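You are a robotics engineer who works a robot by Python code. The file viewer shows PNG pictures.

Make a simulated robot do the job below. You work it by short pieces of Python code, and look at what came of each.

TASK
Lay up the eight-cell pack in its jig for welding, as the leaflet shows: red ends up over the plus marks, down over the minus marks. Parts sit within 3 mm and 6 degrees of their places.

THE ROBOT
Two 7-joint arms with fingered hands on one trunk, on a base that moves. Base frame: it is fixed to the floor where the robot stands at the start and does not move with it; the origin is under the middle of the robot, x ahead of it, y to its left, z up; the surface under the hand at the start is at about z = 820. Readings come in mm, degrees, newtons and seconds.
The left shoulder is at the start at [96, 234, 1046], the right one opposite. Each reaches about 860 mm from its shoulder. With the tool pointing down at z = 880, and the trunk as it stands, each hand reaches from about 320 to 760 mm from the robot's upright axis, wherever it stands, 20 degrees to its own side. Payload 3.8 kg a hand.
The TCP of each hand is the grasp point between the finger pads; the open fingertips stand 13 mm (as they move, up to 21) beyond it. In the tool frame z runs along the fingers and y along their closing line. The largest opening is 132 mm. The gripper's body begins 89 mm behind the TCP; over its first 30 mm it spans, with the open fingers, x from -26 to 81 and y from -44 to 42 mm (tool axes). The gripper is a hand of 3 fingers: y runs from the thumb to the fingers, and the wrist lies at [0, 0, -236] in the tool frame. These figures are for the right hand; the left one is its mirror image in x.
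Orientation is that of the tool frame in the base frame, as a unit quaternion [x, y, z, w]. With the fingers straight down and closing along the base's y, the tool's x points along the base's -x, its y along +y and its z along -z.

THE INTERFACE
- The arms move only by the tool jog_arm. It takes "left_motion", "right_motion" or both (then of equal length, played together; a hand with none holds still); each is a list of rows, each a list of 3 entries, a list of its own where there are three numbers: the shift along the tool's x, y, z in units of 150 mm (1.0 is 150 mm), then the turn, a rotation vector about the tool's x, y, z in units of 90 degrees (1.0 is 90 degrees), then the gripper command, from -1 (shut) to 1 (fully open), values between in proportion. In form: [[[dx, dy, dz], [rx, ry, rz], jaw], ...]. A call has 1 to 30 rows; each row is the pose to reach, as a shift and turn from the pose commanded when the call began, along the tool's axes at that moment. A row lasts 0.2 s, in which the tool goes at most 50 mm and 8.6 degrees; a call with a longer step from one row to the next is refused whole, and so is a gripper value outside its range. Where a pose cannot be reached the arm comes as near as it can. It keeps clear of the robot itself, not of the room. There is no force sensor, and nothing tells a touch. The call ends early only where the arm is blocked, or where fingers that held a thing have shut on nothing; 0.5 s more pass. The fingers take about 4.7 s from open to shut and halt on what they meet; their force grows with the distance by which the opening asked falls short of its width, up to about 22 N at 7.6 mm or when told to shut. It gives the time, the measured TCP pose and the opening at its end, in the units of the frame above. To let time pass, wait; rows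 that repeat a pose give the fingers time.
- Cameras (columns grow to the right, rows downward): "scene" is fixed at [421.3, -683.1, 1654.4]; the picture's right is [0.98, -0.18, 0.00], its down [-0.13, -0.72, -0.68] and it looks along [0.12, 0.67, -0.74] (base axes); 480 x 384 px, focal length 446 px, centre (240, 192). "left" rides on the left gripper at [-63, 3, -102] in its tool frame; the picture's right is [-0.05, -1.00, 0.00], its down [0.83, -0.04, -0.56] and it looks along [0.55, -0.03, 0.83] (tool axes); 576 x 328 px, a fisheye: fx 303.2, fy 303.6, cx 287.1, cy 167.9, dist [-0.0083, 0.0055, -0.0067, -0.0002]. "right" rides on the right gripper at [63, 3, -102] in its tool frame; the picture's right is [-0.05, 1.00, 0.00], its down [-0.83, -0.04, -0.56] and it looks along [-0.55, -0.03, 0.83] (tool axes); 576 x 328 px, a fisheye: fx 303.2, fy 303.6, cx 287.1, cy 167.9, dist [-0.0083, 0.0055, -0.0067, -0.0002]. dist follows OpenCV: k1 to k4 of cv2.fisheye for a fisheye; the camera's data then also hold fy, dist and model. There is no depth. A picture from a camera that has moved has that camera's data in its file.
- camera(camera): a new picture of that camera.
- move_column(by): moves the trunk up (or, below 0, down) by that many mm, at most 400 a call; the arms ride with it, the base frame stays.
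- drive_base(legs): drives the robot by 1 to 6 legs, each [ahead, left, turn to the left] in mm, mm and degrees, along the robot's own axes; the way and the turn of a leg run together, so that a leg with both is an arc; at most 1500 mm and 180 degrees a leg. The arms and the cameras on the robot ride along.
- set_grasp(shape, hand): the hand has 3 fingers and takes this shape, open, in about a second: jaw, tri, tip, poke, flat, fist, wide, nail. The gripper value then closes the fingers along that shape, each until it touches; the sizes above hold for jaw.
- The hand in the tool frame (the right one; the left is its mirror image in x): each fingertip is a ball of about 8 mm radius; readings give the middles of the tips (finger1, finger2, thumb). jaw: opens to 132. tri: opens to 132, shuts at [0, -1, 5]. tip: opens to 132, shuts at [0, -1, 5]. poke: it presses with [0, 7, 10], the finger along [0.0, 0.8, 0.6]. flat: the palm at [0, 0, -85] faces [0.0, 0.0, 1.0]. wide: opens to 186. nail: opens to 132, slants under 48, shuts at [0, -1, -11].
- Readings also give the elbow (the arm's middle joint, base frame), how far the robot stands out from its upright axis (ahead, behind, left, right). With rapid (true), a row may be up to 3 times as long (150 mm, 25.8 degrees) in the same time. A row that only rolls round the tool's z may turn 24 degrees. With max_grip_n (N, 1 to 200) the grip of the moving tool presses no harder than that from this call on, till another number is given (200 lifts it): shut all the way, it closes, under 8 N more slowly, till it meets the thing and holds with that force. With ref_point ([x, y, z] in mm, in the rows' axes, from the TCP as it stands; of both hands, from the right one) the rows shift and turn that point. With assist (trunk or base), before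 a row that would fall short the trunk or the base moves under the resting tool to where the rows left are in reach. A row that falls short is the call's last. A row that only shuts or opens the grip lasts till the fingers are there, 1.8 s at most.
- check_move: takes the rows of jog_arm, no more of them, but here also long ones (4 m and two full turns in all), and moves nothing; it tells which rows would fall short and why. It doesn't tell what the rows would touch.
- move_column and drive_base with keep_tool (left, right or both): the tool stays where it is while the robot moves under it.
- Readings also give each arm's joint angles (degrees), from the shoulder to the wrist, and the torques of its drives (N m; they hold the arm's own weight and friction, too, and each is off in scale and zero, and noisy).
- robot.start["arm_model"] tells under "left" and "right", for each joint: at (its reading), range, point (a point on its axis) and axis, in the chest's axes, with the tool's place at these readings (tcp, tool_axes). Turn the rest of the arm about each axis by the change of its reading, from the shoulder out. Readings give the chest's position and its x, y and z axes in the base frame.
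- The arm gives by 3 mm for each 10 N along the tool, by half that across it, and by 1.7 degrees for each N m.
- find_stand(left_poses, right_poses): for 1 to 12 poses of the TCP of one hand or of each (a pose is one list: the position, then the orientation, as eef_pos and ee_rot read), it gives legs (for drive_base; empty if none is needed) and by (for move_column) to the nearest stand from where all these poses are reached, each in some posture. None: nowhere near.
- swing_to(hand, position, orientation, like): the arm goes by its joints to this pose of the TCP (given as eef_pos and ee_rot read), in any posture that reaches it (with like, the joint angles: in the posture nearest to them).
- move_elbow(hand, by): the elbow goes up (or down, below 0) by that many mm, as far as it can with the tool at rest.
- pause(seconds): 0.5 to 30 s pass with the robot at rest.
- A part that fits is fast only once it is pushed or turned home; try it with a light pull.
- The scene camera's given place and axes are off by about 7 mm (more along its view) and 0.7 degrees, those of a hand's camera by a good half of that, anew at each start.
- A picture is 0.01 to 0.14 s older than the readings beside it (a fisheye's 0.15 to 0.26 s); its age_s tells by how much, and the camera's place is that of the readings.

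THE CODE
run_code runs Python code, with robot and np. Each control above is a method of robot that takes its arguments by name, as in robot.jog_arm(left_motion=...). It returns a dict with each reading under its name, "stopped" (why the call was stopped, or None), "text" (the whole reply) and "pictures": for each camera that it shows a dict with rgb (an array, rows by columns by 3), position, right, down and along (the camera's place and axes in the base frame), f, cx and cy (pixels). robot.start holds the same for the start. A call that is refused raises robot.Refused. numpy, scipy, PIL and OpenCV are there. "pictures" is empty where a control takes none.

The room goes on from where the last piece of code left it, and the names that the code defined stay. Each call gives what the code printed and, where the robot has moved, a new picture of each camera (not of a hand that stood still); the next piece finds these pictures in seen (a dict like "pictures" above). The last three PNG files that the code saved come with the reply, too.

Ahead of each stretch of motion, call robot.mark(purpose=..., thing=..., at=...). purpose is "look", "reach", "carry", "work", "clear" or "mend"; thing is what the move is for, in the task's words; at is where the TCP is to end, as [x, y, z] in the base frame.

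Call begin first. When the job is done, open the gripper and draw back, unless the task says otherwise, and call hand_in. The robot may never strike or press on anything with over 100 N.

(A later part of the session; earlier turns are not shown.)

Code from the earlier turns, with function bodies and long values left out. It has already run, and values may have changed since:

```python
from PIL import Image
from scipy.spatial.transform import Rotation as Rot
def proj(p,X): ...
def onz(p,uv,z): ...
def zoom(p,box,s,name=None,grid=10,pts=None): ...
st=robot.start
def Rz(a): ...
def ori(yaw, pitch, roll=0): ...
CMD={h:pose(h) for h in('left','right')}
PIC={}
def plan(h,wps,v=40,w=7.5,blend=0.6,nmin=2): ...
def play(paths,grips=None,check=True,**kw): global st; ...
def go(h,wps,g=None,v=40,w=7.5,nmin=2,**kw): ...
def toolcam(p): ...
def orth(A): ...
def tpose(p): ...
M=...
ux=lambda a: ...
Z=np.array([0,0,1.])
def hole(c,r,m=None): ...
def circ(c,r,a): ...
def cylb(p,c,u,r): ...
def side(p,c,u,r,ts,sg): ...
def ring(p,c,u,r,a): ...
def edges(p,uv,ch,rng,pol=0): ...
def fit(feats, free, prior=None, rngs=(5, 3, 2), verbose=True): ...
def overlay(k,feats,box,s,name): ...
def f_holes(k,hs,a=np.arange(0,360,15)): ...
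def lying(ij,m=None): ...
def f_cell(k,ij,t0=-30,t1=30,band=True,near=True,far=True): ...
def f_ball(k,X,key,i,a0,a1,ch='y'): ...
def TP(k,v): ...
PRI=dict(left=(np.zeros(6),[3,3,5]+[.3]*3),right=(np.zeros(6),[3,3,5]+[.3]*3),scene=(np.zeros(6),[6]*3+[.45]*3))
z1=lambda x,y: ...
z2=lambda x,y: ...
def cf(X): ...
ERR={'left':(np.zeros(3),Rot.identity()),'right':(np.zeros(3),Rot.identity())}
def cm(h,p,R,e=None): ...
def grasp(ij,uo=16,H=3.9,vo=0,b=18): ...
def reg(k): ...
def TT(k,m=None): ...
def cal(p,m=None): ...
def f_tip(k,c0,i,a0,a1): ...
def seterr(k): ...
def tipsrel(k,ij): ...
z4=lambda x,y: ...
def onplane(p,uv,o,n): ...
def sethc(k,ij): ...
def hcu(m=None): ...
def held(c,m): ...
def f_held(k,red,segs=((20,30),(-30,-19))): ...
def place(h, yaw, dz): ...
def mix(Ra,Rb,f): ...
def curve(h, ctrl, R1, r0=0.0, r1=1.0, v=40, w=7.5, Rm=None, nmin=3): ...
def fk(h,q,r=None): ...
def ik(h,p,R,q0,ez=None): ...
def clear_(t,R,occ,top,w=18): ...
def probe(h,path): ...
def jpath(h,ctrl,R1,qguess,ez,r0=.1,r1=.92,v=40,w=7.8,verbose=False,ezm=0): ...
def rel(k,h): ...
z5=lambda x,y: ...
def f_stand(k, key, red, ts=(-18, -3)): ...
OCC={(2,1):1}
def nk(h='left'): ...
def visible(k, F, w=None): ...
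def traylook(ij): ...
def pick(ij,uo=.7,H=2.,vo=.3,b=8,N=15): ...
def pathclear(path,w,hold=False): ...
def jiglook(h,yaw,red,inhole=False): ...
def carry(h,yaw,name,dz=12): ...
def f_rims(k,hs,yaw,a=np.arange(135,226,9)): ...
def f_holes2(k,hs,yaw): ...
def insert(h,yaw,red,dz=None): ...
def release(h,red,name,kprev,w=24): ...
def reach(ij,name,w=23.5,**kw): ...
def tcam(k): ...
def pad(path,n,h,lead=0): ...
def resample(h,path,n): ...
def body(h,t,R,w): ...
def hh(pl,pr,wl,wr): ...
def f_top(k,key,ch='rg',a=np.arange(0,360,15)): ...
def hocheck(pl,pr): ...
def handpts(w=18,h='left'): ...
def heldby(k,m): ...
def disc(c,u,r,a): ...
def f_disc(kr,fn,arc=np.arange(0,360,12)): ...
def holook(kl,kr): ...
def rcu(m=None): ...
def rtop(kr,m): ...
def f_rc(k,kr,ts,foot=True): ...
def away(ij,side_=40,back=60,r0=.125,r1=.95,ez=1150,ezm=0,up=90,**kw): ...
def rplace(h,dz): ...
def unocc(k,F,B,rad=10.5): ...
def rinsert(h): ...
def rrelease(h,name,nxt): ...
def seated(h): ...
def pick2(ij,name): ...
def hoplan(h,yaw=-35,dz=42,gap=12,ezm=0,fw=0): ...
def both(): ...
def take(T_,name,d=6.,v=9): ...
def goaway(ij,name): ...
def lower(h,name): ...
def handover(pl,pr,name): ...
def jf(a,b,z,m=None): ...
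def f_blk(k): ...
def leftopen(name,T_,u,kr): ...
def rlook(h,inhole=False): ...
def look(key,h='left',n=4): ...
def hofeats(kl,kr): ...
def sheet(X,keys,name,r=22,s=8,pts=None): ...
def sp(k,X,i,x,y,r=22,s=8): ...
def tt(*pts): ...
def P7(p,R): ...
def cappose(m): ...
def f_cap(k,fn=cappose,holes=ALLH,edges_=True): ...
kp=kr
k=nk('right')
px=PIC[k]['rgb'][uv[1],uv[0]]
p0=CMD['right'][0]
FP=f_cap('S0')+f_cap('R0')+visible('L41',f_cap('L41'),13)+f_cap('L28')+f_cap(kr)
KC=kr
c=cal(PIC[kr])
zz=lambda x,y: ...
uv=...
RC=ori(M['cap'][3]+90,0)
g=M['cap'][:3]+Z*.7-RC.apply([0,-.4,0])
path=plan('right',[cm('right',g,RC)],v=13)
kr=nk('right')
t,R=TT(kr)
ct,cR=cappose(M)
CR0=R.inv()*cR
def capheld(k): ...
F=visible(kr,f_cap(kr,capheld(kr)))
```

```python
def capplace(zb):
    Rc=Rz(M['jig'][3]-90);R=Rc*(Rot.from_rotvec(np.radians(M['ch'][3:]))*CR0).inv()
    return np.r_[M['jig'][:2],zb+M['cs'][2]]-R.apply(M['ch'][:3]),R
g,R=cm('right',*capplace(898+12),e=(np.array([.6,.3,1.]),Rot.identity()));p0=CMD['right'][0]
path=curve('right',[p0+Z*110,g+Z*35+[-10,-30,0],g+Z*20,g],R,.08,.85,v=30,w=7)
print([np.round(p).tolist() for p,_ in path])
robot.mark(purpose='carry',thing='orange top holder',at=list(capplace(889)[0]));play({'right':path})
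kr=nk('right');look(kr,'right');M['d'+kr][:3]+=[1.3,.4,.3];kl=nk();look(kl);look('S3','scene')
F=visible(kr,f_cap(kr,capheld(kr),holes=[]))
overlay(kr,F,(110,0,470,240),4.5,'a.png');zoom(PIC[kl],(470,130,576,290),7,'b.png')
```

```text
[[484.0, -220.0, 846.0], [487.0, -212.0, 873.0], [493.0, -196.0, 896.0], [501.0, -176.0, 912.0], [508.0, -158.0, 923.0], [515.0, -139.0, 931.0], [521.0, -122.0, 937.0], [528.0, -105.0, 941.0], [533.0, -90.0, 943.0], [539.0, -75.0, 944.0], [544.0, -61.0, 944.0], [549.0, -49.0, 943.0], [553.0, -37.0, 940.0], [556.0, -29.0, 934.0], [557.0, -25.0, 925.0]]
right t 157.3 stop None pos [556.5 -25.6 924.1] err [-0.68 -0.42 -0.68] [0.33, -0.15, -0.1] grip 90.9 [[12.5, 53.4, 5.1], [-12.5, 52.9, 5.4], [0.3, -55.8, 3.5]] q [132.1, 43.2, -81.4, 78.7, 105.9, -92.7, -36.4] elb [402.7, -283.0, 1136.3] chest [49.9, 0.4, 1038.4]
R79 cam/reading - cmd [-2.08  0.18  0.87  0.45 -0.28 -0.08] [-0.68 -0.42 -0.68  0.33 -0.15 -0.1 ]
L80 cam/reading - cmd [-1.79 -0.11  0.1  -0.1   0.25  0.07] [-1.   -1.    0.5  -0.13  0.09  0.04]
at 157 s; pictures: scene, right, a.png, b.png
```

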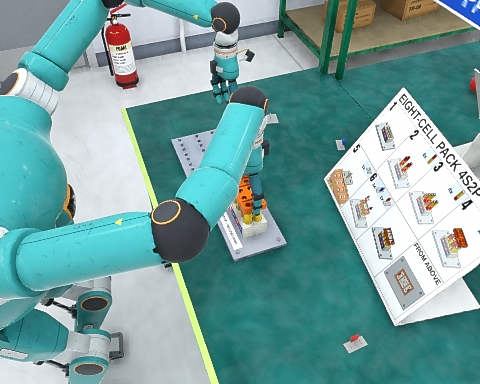

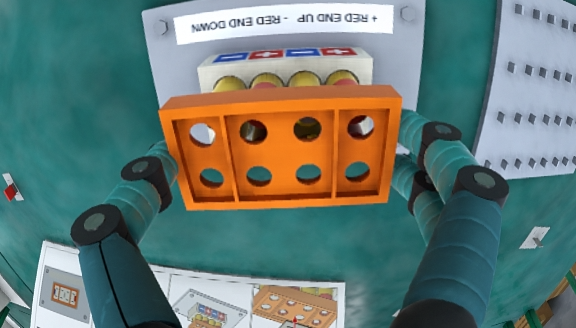

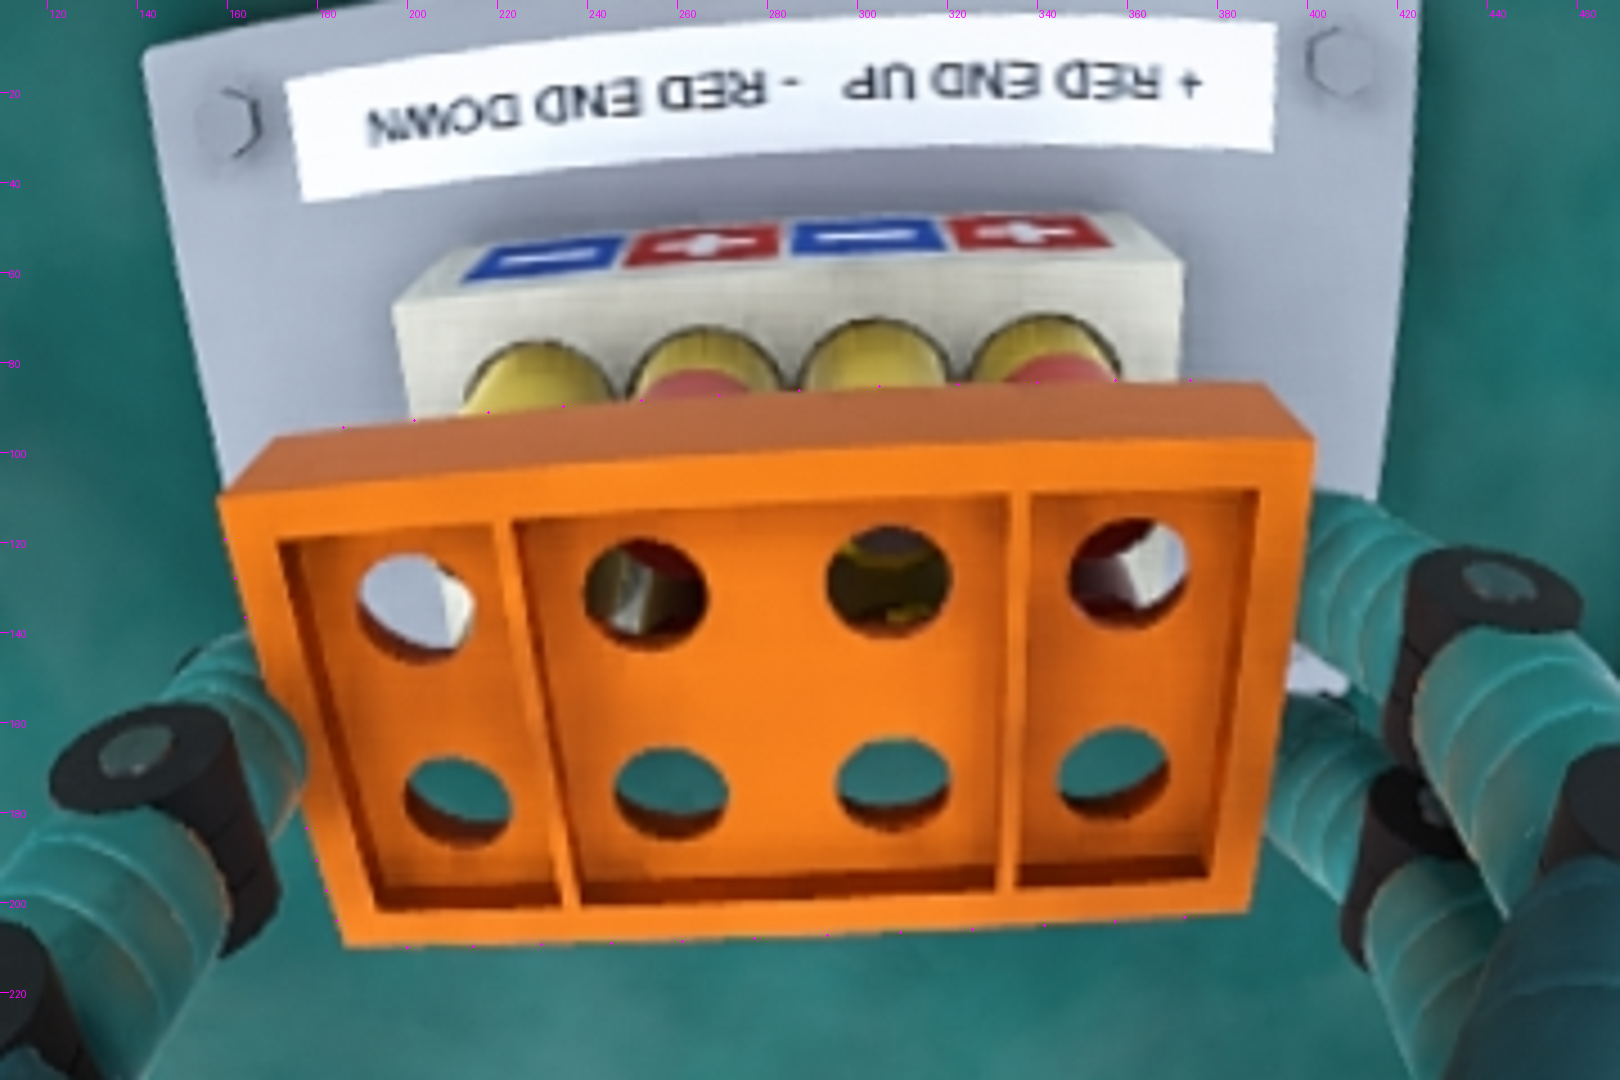

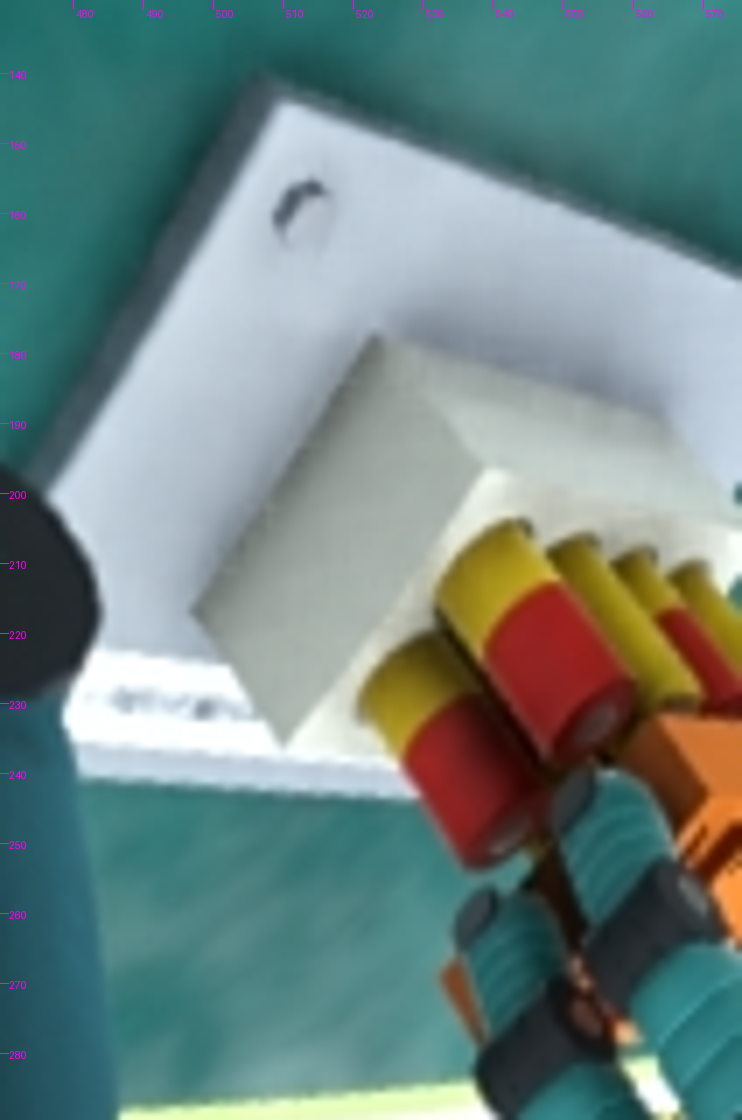

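```python
def polar(k,f,inside):
    # sign so that the channel rises away from the point 'inside'
    c=cal(PIC[k]);uv=proj(c,f(c,M));t=np.gradient(uv,axis=0);n=np.stack([t[:,1],-t[:,0]],1);return int(np.sign(((uv-proj(c,inside))*n).sum()))
def f_jig(k,yaw=11):
    o=np.ones(14);l=np.linspace(-1,1,14);F=[]
    for c_ in range(4):
        f=f_rims(k,[(c_,0)],yaw,np.arange(125,236,8))[0];F.append((k,f[1],'b',polar(k,f[1],hole(c_,0))))
    for sg in(1,-1):F+=[(k,(lambda c,m,sg=sg:jf(sg*o*m['plate'][0],l*35-28,o*m['plate'][2],m)),'y'),(k,(lambda c,m,sg=sg:jf(sg*o*m['blk'][0],l*8-18,o*1.1,m)),'y')]
    return F
M['pk']=np.array([43.75,21.65]);PRI['pk']=(M['pk'].copy(),[.5,.5])
def f_pk(k,fn):
    # pocket rim edges whose inner wall faces the camera
    F=[];t,R=fn(M);v=R.inv().apply(cal(PIC[k])['position']-t)
    for ax in(0,1):
        for sg in(1,-1):
            if v[ax]*sg<M['pk'][ax]-25:
                def f(c,m,ax=ax,sg=sg):
                    X=np.zeros((16,3));X[:,ax]=sg*m['pk'][ax];X[:,1-ax]=np.linspace(-.85,.85,16)*m['pk'][1-ax];t,R=fn(m);return t+R.apply(X)
                F.append((k,f,'y',polar(k,f,t)))
    return F
Fj=f_jig(kr);fit(Fj,['d'+kr,'blk'],PRI,(4,2))
Fc=visible(kr,f_cap(kr,capheld(kr),holes=[(1,0),(2,0),(1,1),(2,1)])+f_pk(kr,capheld(kr)))
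fit(Fc+f_cap(KC)+f_pk(KC,cappose),['ch','cs','pk','cap'],PRI,(3,2));seterr(kr)
def caprel(k):
    t,R=capheld(k)(M);b=t+R.apply([0,0,-M['cs'][2]]);d=b-M['jig'][:3];print('bottom a,b,z',d@ux(M['jig'][3]-90),d@ux(M['jig'][3]),b[2],'rot',(Rz(M['jig'][3]-90).inv()*R).as_rotvec(degrees=True))
caprel(kr)
overlay(kr,Fc+Fj,(110,0,470,240),4.5,'a.png')
```

```text
n 109 med 0.21
  dR79 [ 0.1  -1.45  2.14  0.17 -0.1   0.01] +- [0.21 0.2  0.38 0.12 0.14 0.13]
  blk [51.95 28.5 ] +- [0.17 2.  ]
n 329 med 0.1
  ch [ 0.76 -0.12 -0.37 -0.53  0.08  0.09] +- [0.25 0.1  0.44 0.39 0.51 0.25]
  cs [49.04 26.61 15.43  4.53  5.73] +- [0.21 0.26 1.29 0.38 0.05]
  pk [44.01 21.77] +- [0.17 0.26]
  cap [ 485.84 -219.06  834.81   -1.36] +- [0.06 0.19 0.56 0.13]
bottom a,b,z 1.6085119400553352 -0.7743217866970699 911.8648667235209 rot [-0.23  0.24  0.02]
at 157 s; pictures: a.png
```

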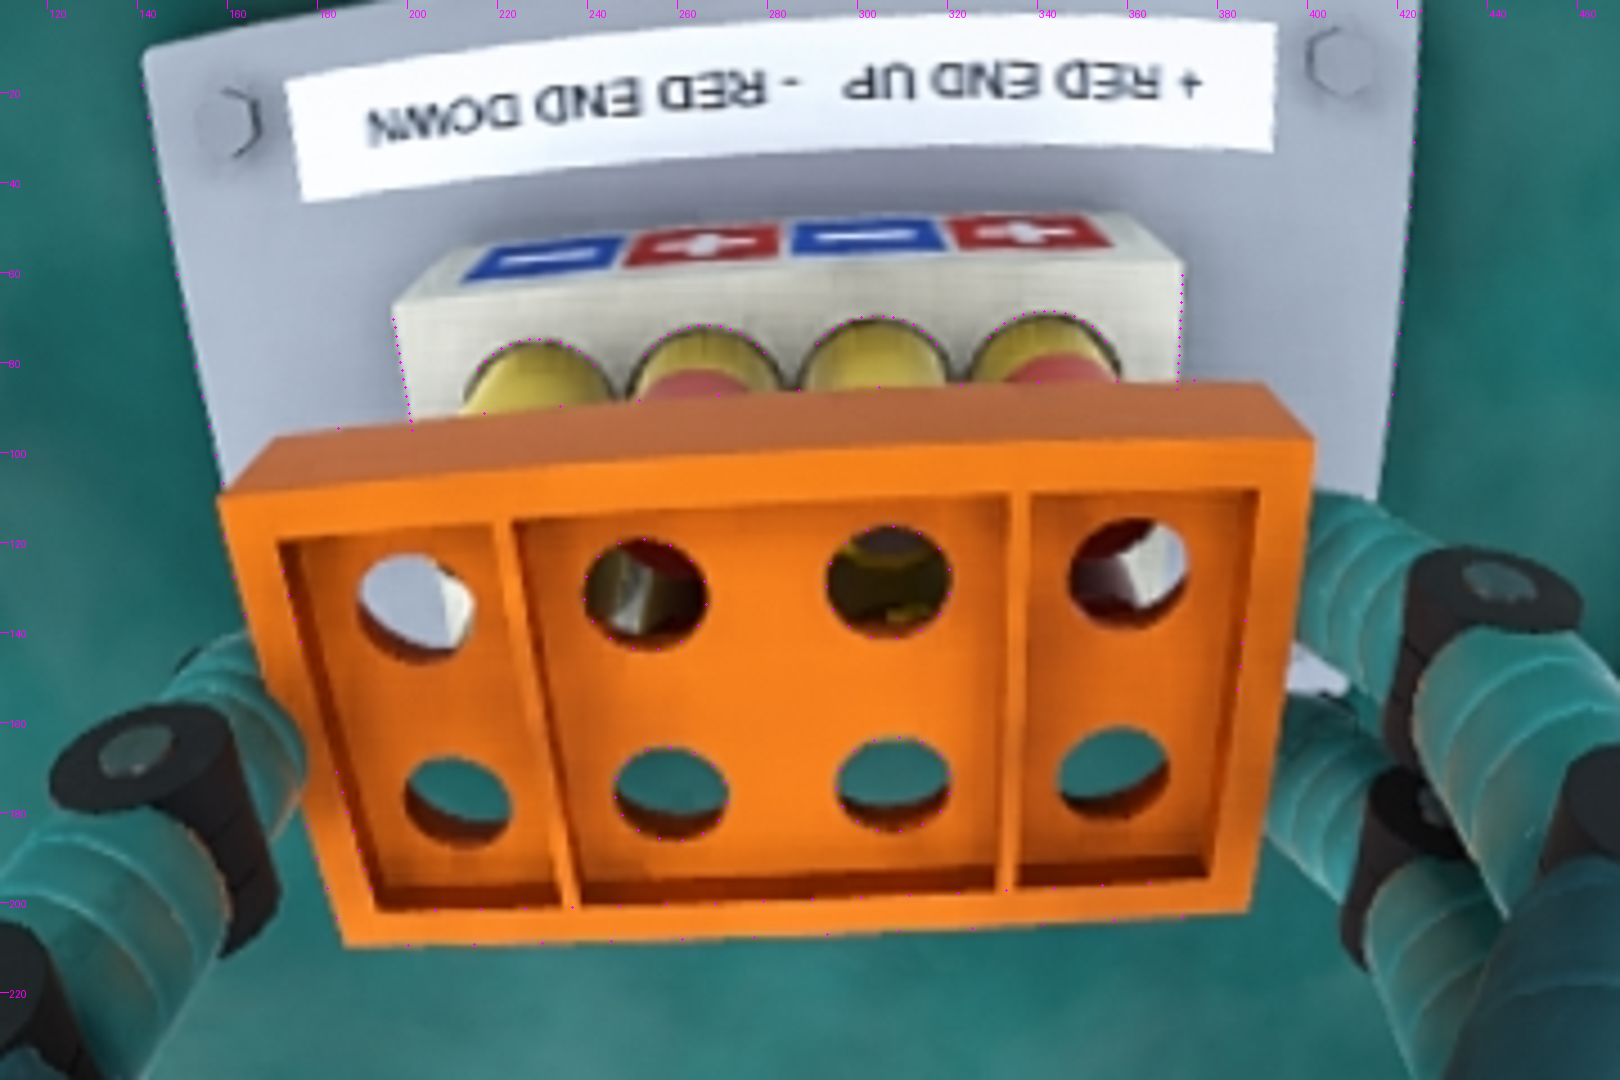

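```python
def caplook():
    k=nk('right');look(k,'right');M['d'+k][:3]+=[1.,-.5,1.2];PRI['d'+k]=(M['d'+k].copy(),[1,1,1,.15,.15,.15])
    t,R=capheld(k)(M);B=t+R.apply([[x,y,z] for x in np.linspace(-46,46,32) for y in(-23.5,-20,-16) for z in(-13,-9,-3)])
    Fj=unocc(k,f_jig(k),B,4.5);Fc=visible(k,f_cap(k,capheld(k),holes=[])+f_pk(k,capheld(k)));PRI['ch']=(M['ch'].copy(),[.5,.5,.7,1,1,1])
    fit(Fj+Fc,['d'+k,'ch'],PRI,(4,2,2));seterr(k);caprel(k);overlay(k,Fc+Fj,(110,0,470,240),4.5,'a.png');return k
go('right',[cm('right',*capplace(900))],v=6)
kr=caplook()
```

```text
right t 158.5 stop None pos [557.2 -23.2 911.9] err [-0.36  0.2  -1.02] [0.17, 0.2, 0.14] grip 90.9 [[12.5, 53.4, 5.1], [-12.5, 52.9, 5.4], [0.3, -55.8, 3.5]] q [132.1, 42.5, -83.4, 78.7, 106.1, -91.1, -36.4] elb [405.0, -278.4, 1137.6] chest [49.8, 0.4, 1038.5]
R81 cam/reading - cmd [-2.46 -0.91 -0.17  0.11  0.1  -0.04] [-0.36  0.2  -1.02  0.17  0.2   0.14]
n 158 med 0.19
  dR81 [ 0.09 -0.96  1.16  0.03  0.1   0.12] +- [0.18 0.2  0.28 0.11 0.14 0.12]
  ch [ 0.78 -0.08 -0.33 -0.52  0.01  0.11] +- [0.21 0.2  0.26 0.47 0.59 0.31]
bottom a,b,z -0.4890054314690227 0.02676487111049095 898.975678244444 rot [-0.15 -0.12  0.1 ]
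at 159 s; pictures: scene, right, a.png
```

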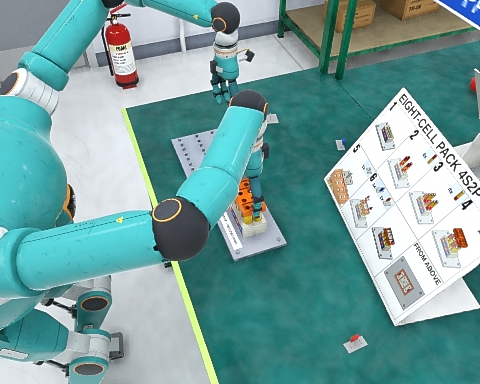

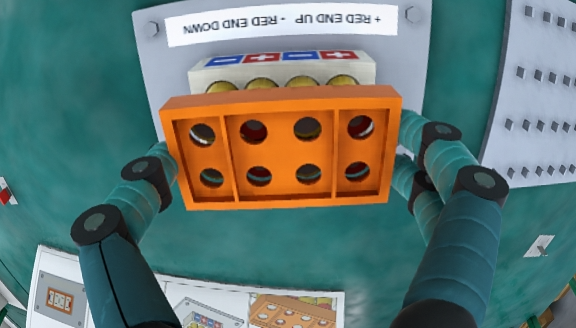

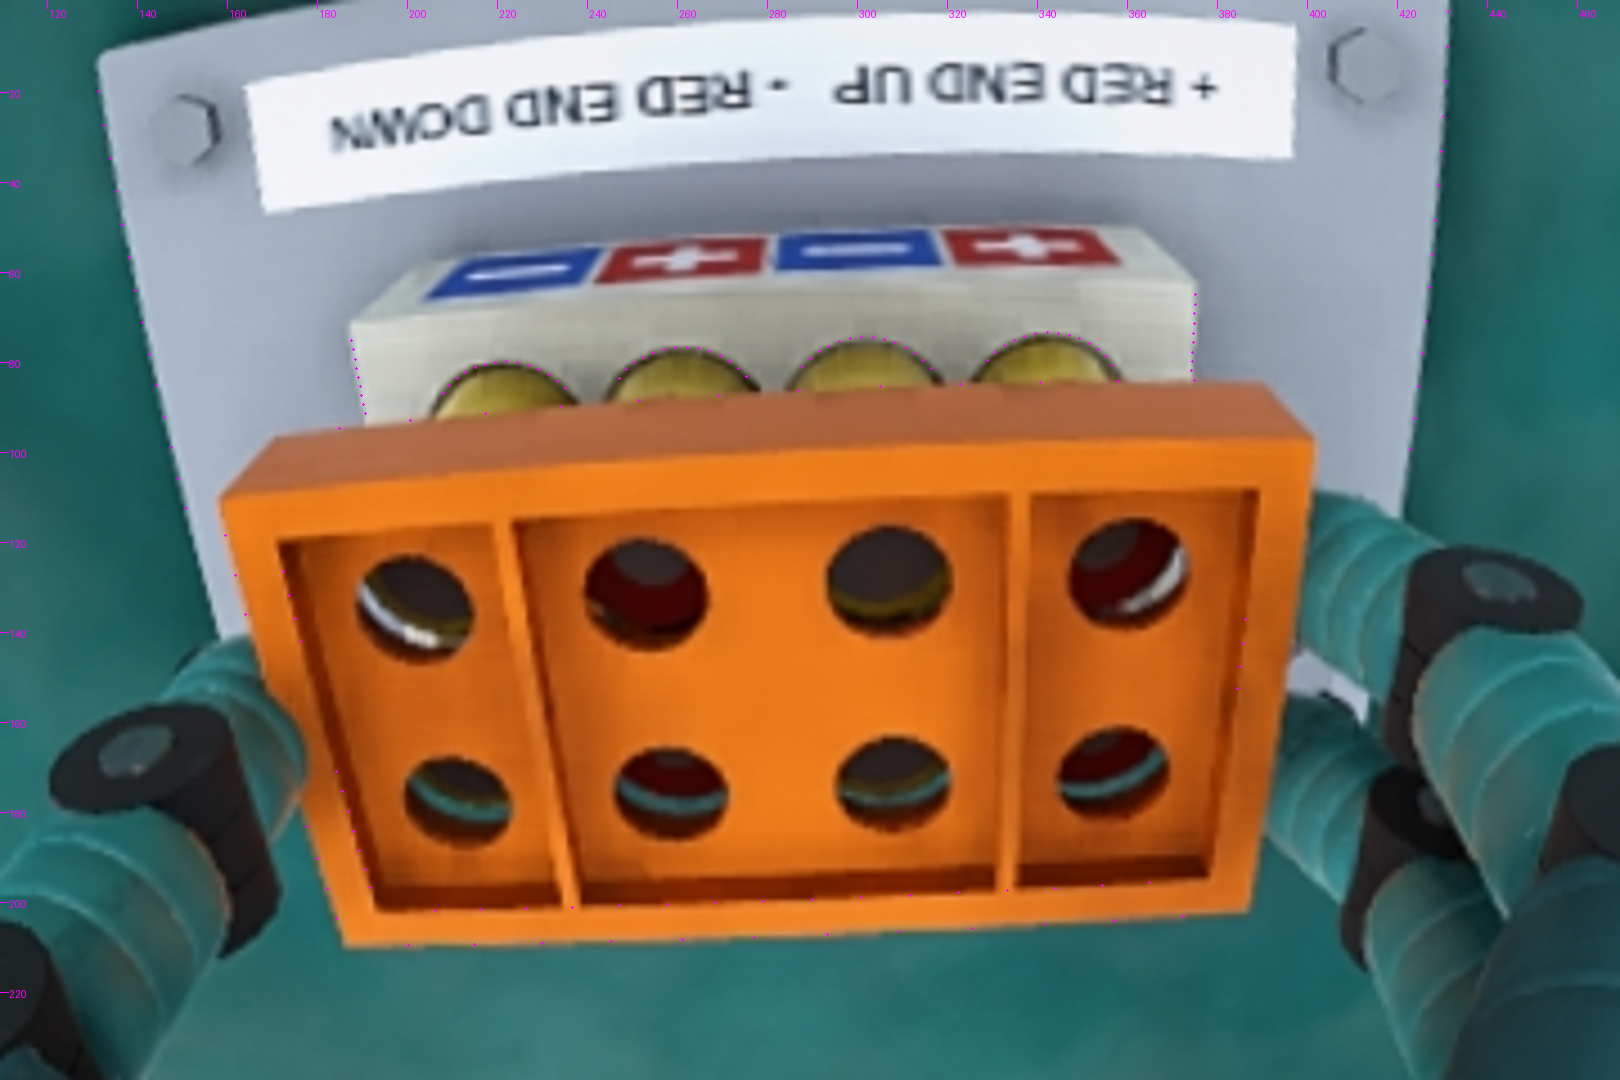

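```python
g,R=cm('right',*capplace(887));g[:2]=(g[:2]+CMD['right'][0][:2])/2
go('right',[(g,CMD['right'][1])],v=3.5)
kr=caplook()
```

```text
right t 159.6 stop None pos [556.3 -24.3 902.1] err [-1.27 -0.64  1.15] [0.17, 0.2, 0.14] grip 90.9 [[12.5, 53.4, 5.1], [-12.5, 52.9, 5.4], [-0.3, -57.6, 3.4]] q [131.1, 42.5, -83.6, 79.3, 105.4, -90.2, -36.1] elb [405.9, -277.8, 1131.3] chest [49.7, 0.4, 1038.5]
R82 cam/reading - cmd [-1.89  0.    2.8   0.1   0.11  0.02] [-1.27 -0.64  1.15  0.17  0.2   0.14]
n 133 med 0.2
  dR82 [ 0.44 -0.64  4.31  0.04  0.11  0.12] +- [0.18 0.22 0.28 0.12 0.15 0.12]
  ch [ 0.77 -0.14 -0.39 -0.43 -0.02  0.18] +- [0.21 0.2  0.25 0.47 0.59 0.31]
bottom a,b,z -0.38686882283028556 0.40817979710462476 890.2225393250761 rot [-0.13 -0.19  0.03]
at 160 s; pictures: scene, right, a.png
```

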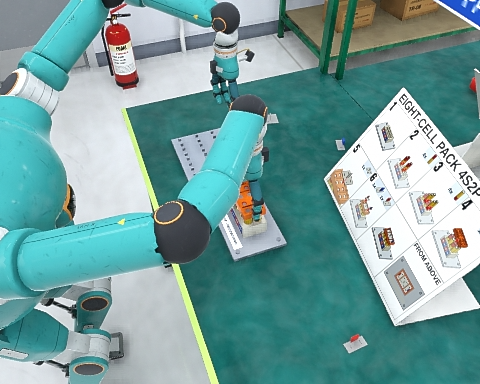

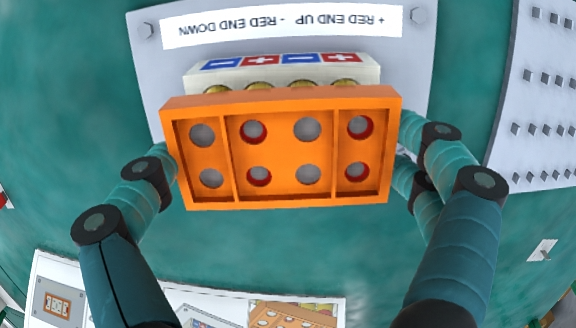

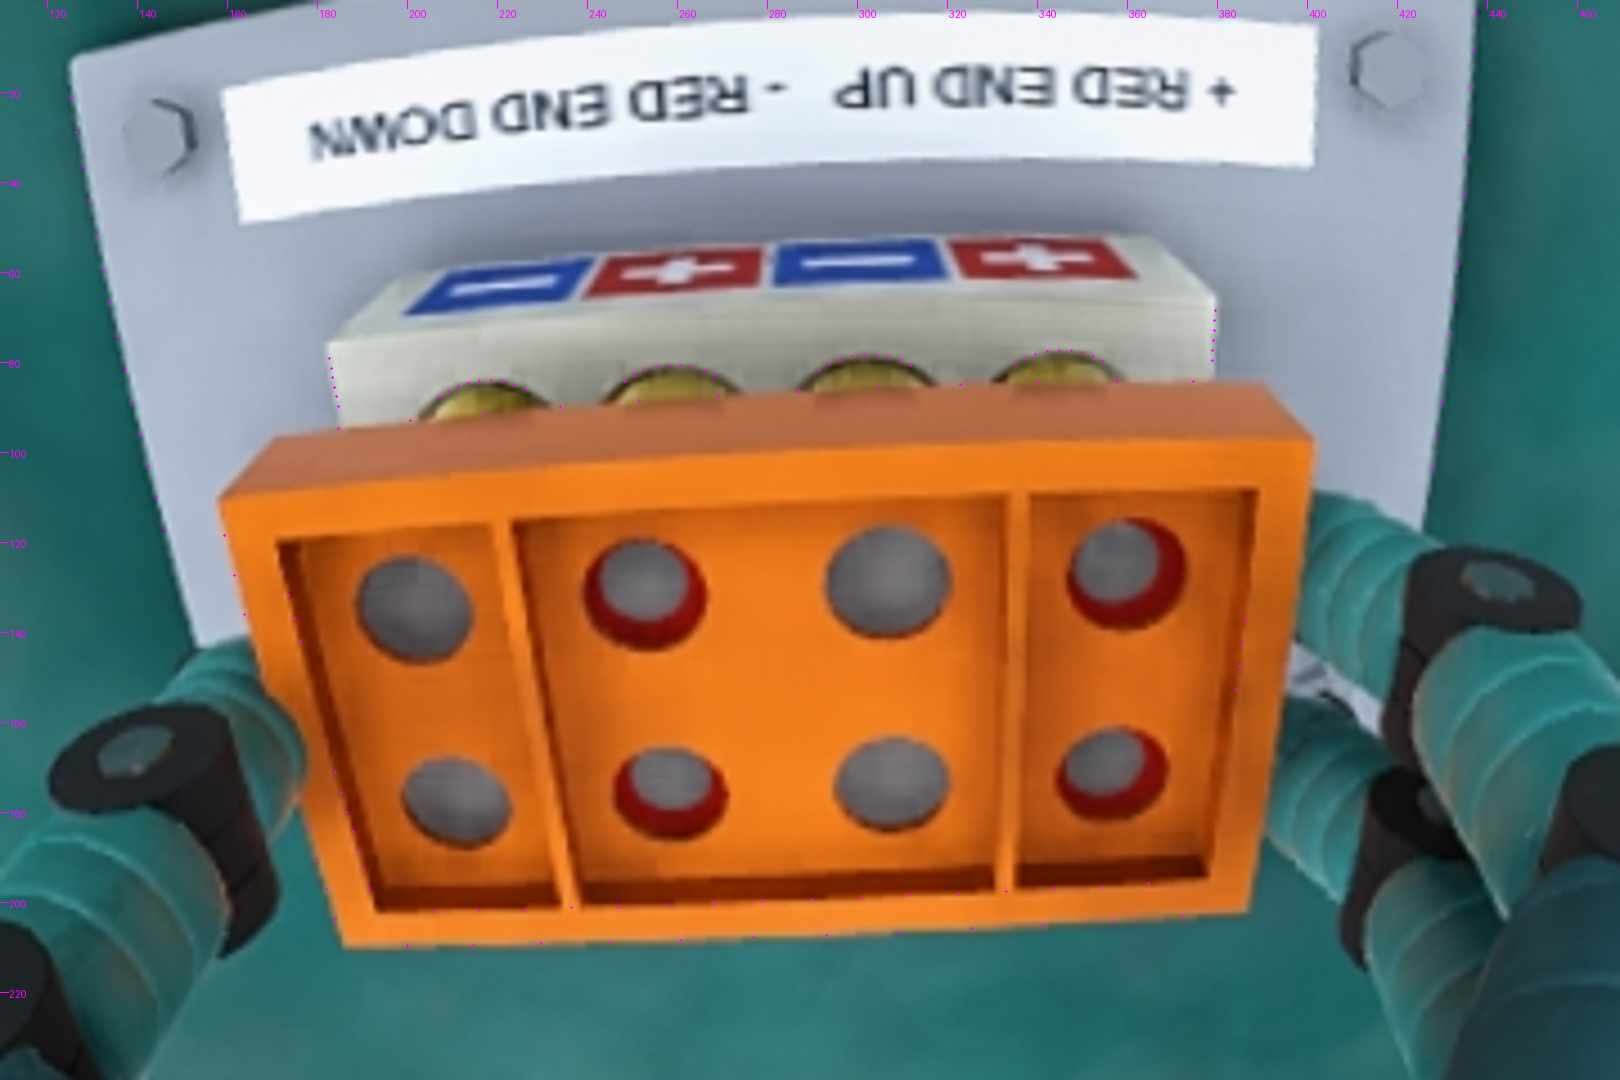

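```python
M['tm']=np.array([0,0,-6.,4.]);PRI['tm']=(M['tm'].copy(),[.5,.5,5,.5])
def f_term(k,fn):
    F=[]
    for h in[(0,0),(0,1),(2,0),(2,1)]:
        def f(c,m,h=h):t,R=fn(m);return t+R.apply(circ(np.array([(h[0]-1.5)*m['jd'][0],(h[1]-.5)*m['jd'][0],0])+m['tm'][:3],m['tm'][3],np.arange(-20,201,14)))
        F.append((k,f,'g'))
    return F
F=f_term(kr,capheld(kr));fit(F,['tm'],PRI,(3,2))
overlay(kr,F,(220,105,400,205),9,'a.png')
kl=nk();look(kl);look('S4','scene');im=Image.new('RGB',(1500,900));im.paste(zoom(PIC[kl],(490,170,576,280),8),(0,0));im.paste(zoom(PIC['S4'],(215,165,285,245),11),(700,0));im.save('b.png')
# terminal height against the cell's rim in an earlier close view
M['tt']=np.array([0.,4.]);F2_=[('R37',(lambda c,m,s_=s_:circ(m[s_]+Z*m['tt'][0],m['tt'][1],np.arange(0,360,20))),'g') for s_ in('s20','s21')]+[('L28',(lambda c,m,s_=s_:circ(m[s_]+Z*m['tt'][0],m['tt'][1],np.arange(0,360,20))),'g') for s_ in('s00','s01')];fit(F2_,['tt'],PRI,(3,2))
print(st['right_joint torques'])
```

```text
n 62 med 0.25
  tm [ 0.38  0.14 -7.73  4.14] +- [0.1  0.27 0.43 0.11]
L83 cam/reading - cmd [-1.97 -0.12  0.2  -0.11  0.24  0.07] [-1.1  -1.    0.6  -0.13  0.09  0.04]
n 72 med 0.4
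  tt [0.2  4.22] +- [0.23 0.08]
[12.59, 5.95, 4.23, -1.22, 0.1, 0.05, 0.15]
at 160 s; pictures: a.png, b.png
```

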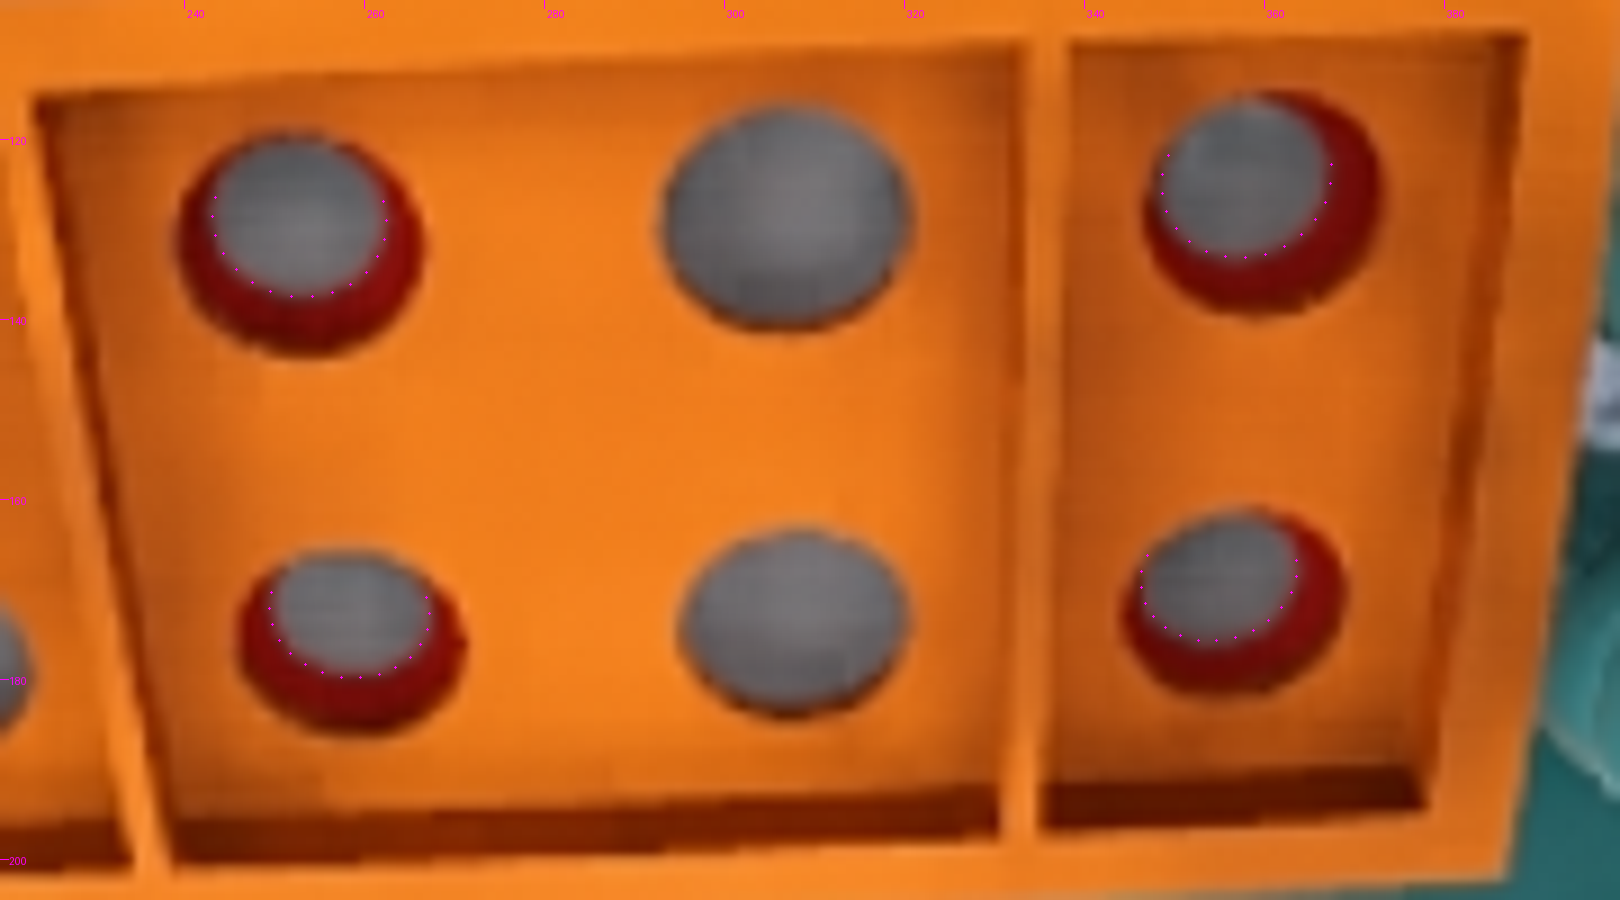

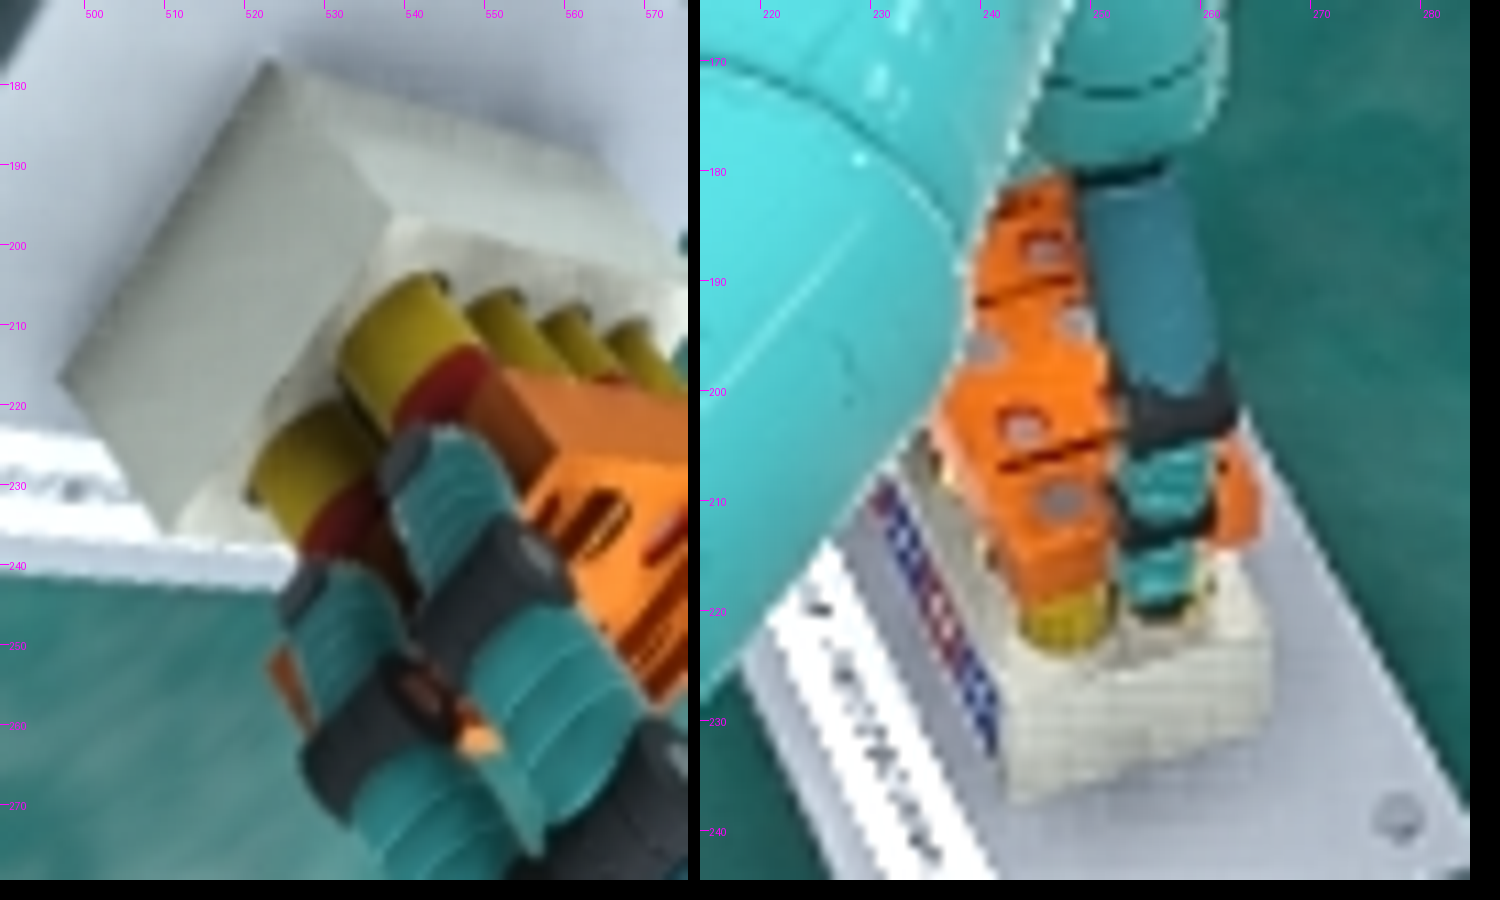

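```python
im=Image.new('RGB',(1800,1300));im.paste(zoom(PIC['L55'],(62,85,162,160),9,None,0),(0,0));im.paste(zoom(PIC['L6'],(142,15,242,90),9,None,0),(900,0));im.paste(zoom(PIC['L17'],(165,15,275,90),8,None,0),(0,680));im.paste(zoom(PIC['R29'],(238,228,332,302),9,None,0).rotate(180),(900,680));im.save('a.png')
print(PIC['R82']['ds'],PIC['R81']['ds'])
```

```text
[array([-1.89,  0.  ,  2.8 ,  0.1 ,  0.11,  0.02]), array([-1.27, -0.64,  1.15,  0.17,  0.2 ,  0.14])] [array([-2.46, -0.91, -0.17,  0.11,  0.1 , -0.04]), array([-0.36,  0.2 , -1.02,  0.17,  0.2 ,  0.14])]
at 160 s; pictures: a.png
```

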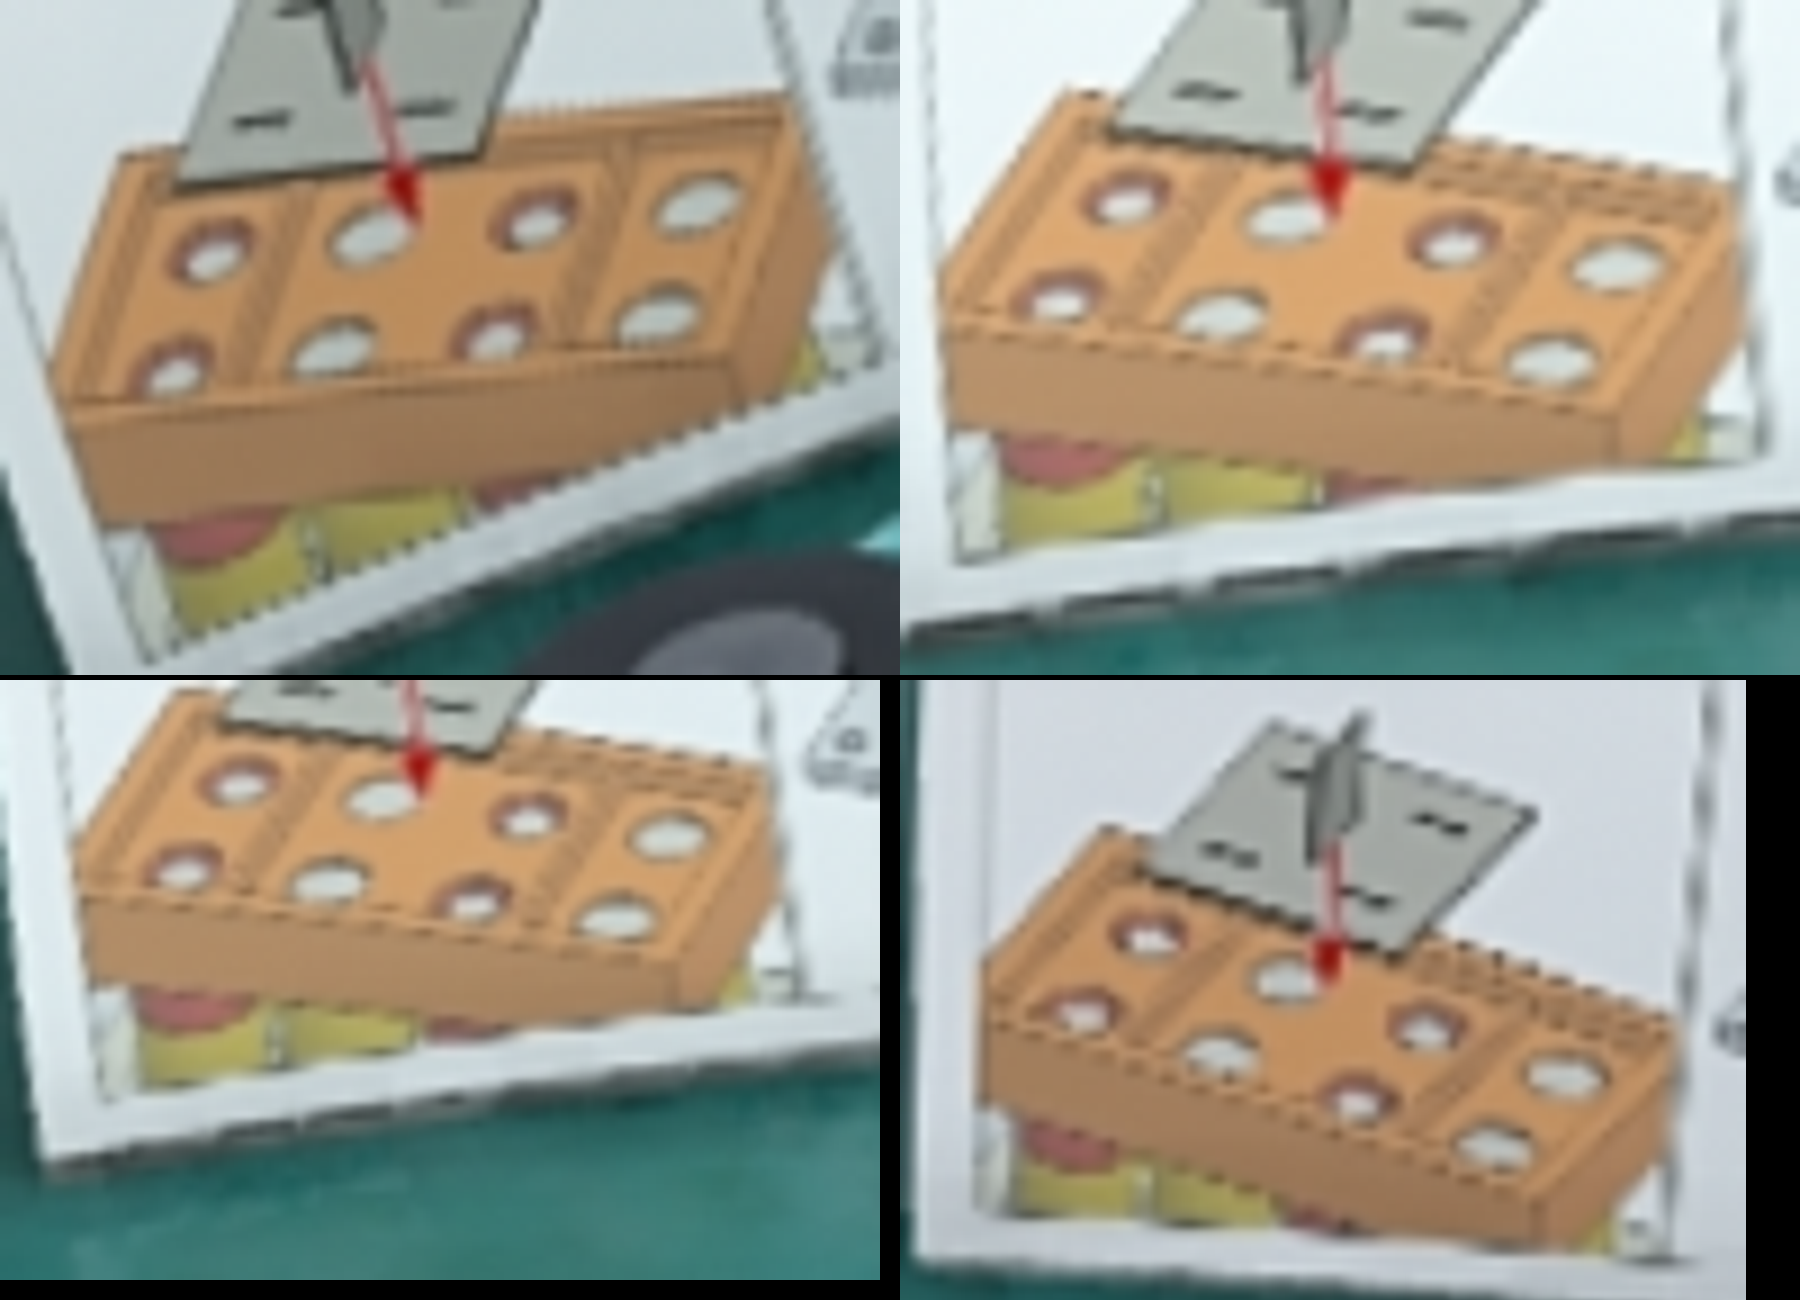

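```python
print(list(PIC.keys()))
import os
print([f for f in os.listdir('.') if f.endswith('.png')], os.getcwd())
r=robot.camera(camera='scene');zoom(r['pictures']['scene'],(0,0,480,384),2.5,'s.png',40)
r=robot.camera(camera='right');zoom(r['pictures']['right'],(0,0,576,328),2.5,'r.png',40)
```

```text
['L0', 'R0', 'S0', 'L1', 'S1', 'L2', 'L3', 'L4', 'L5', 'S5', 'R5', 'L6', 'L7', 'L8', 'L9', 'L10', 'L11', 'L12', 'L13', 'L14', 'L15', 'L16', 'L17', 'L18', 'L19', 'L20', 'L21', 'L22', 'L23', 'R24', 'S2', 'L25', 'R26', 'L27', 'L28', 'R29', 'L30', 'R31', 'L32', 'R33', 'L34', 'R35', 'R36', 'R37', 'R38', 'L39', 'L40', 'L41', 'R42', 'L43', 'R44', 'L45', 'R46', 'R47', 'R48', 'R49', 'R50', 'L51', 'L52', 'L53', 'R54', 'L55', 'R56', 'L57', 'R58', 'R59', 'R60', 'R61', 'R62', 'R63', 'L64', 'L65', 'L66', 'R67', 'L68', 'R69', 'L70', 'R71', 'R72', 'R73', 'R74', 'R75', 'R76', 'R77', 'R78', 'R79', 'L80', 'S3', 'R81', 'R82', 'L83', 'S4']
['a.png', 'c.png', 'b.png'] /workdir/runs/start0
at 160 s; pictures: s.png, r.png
```

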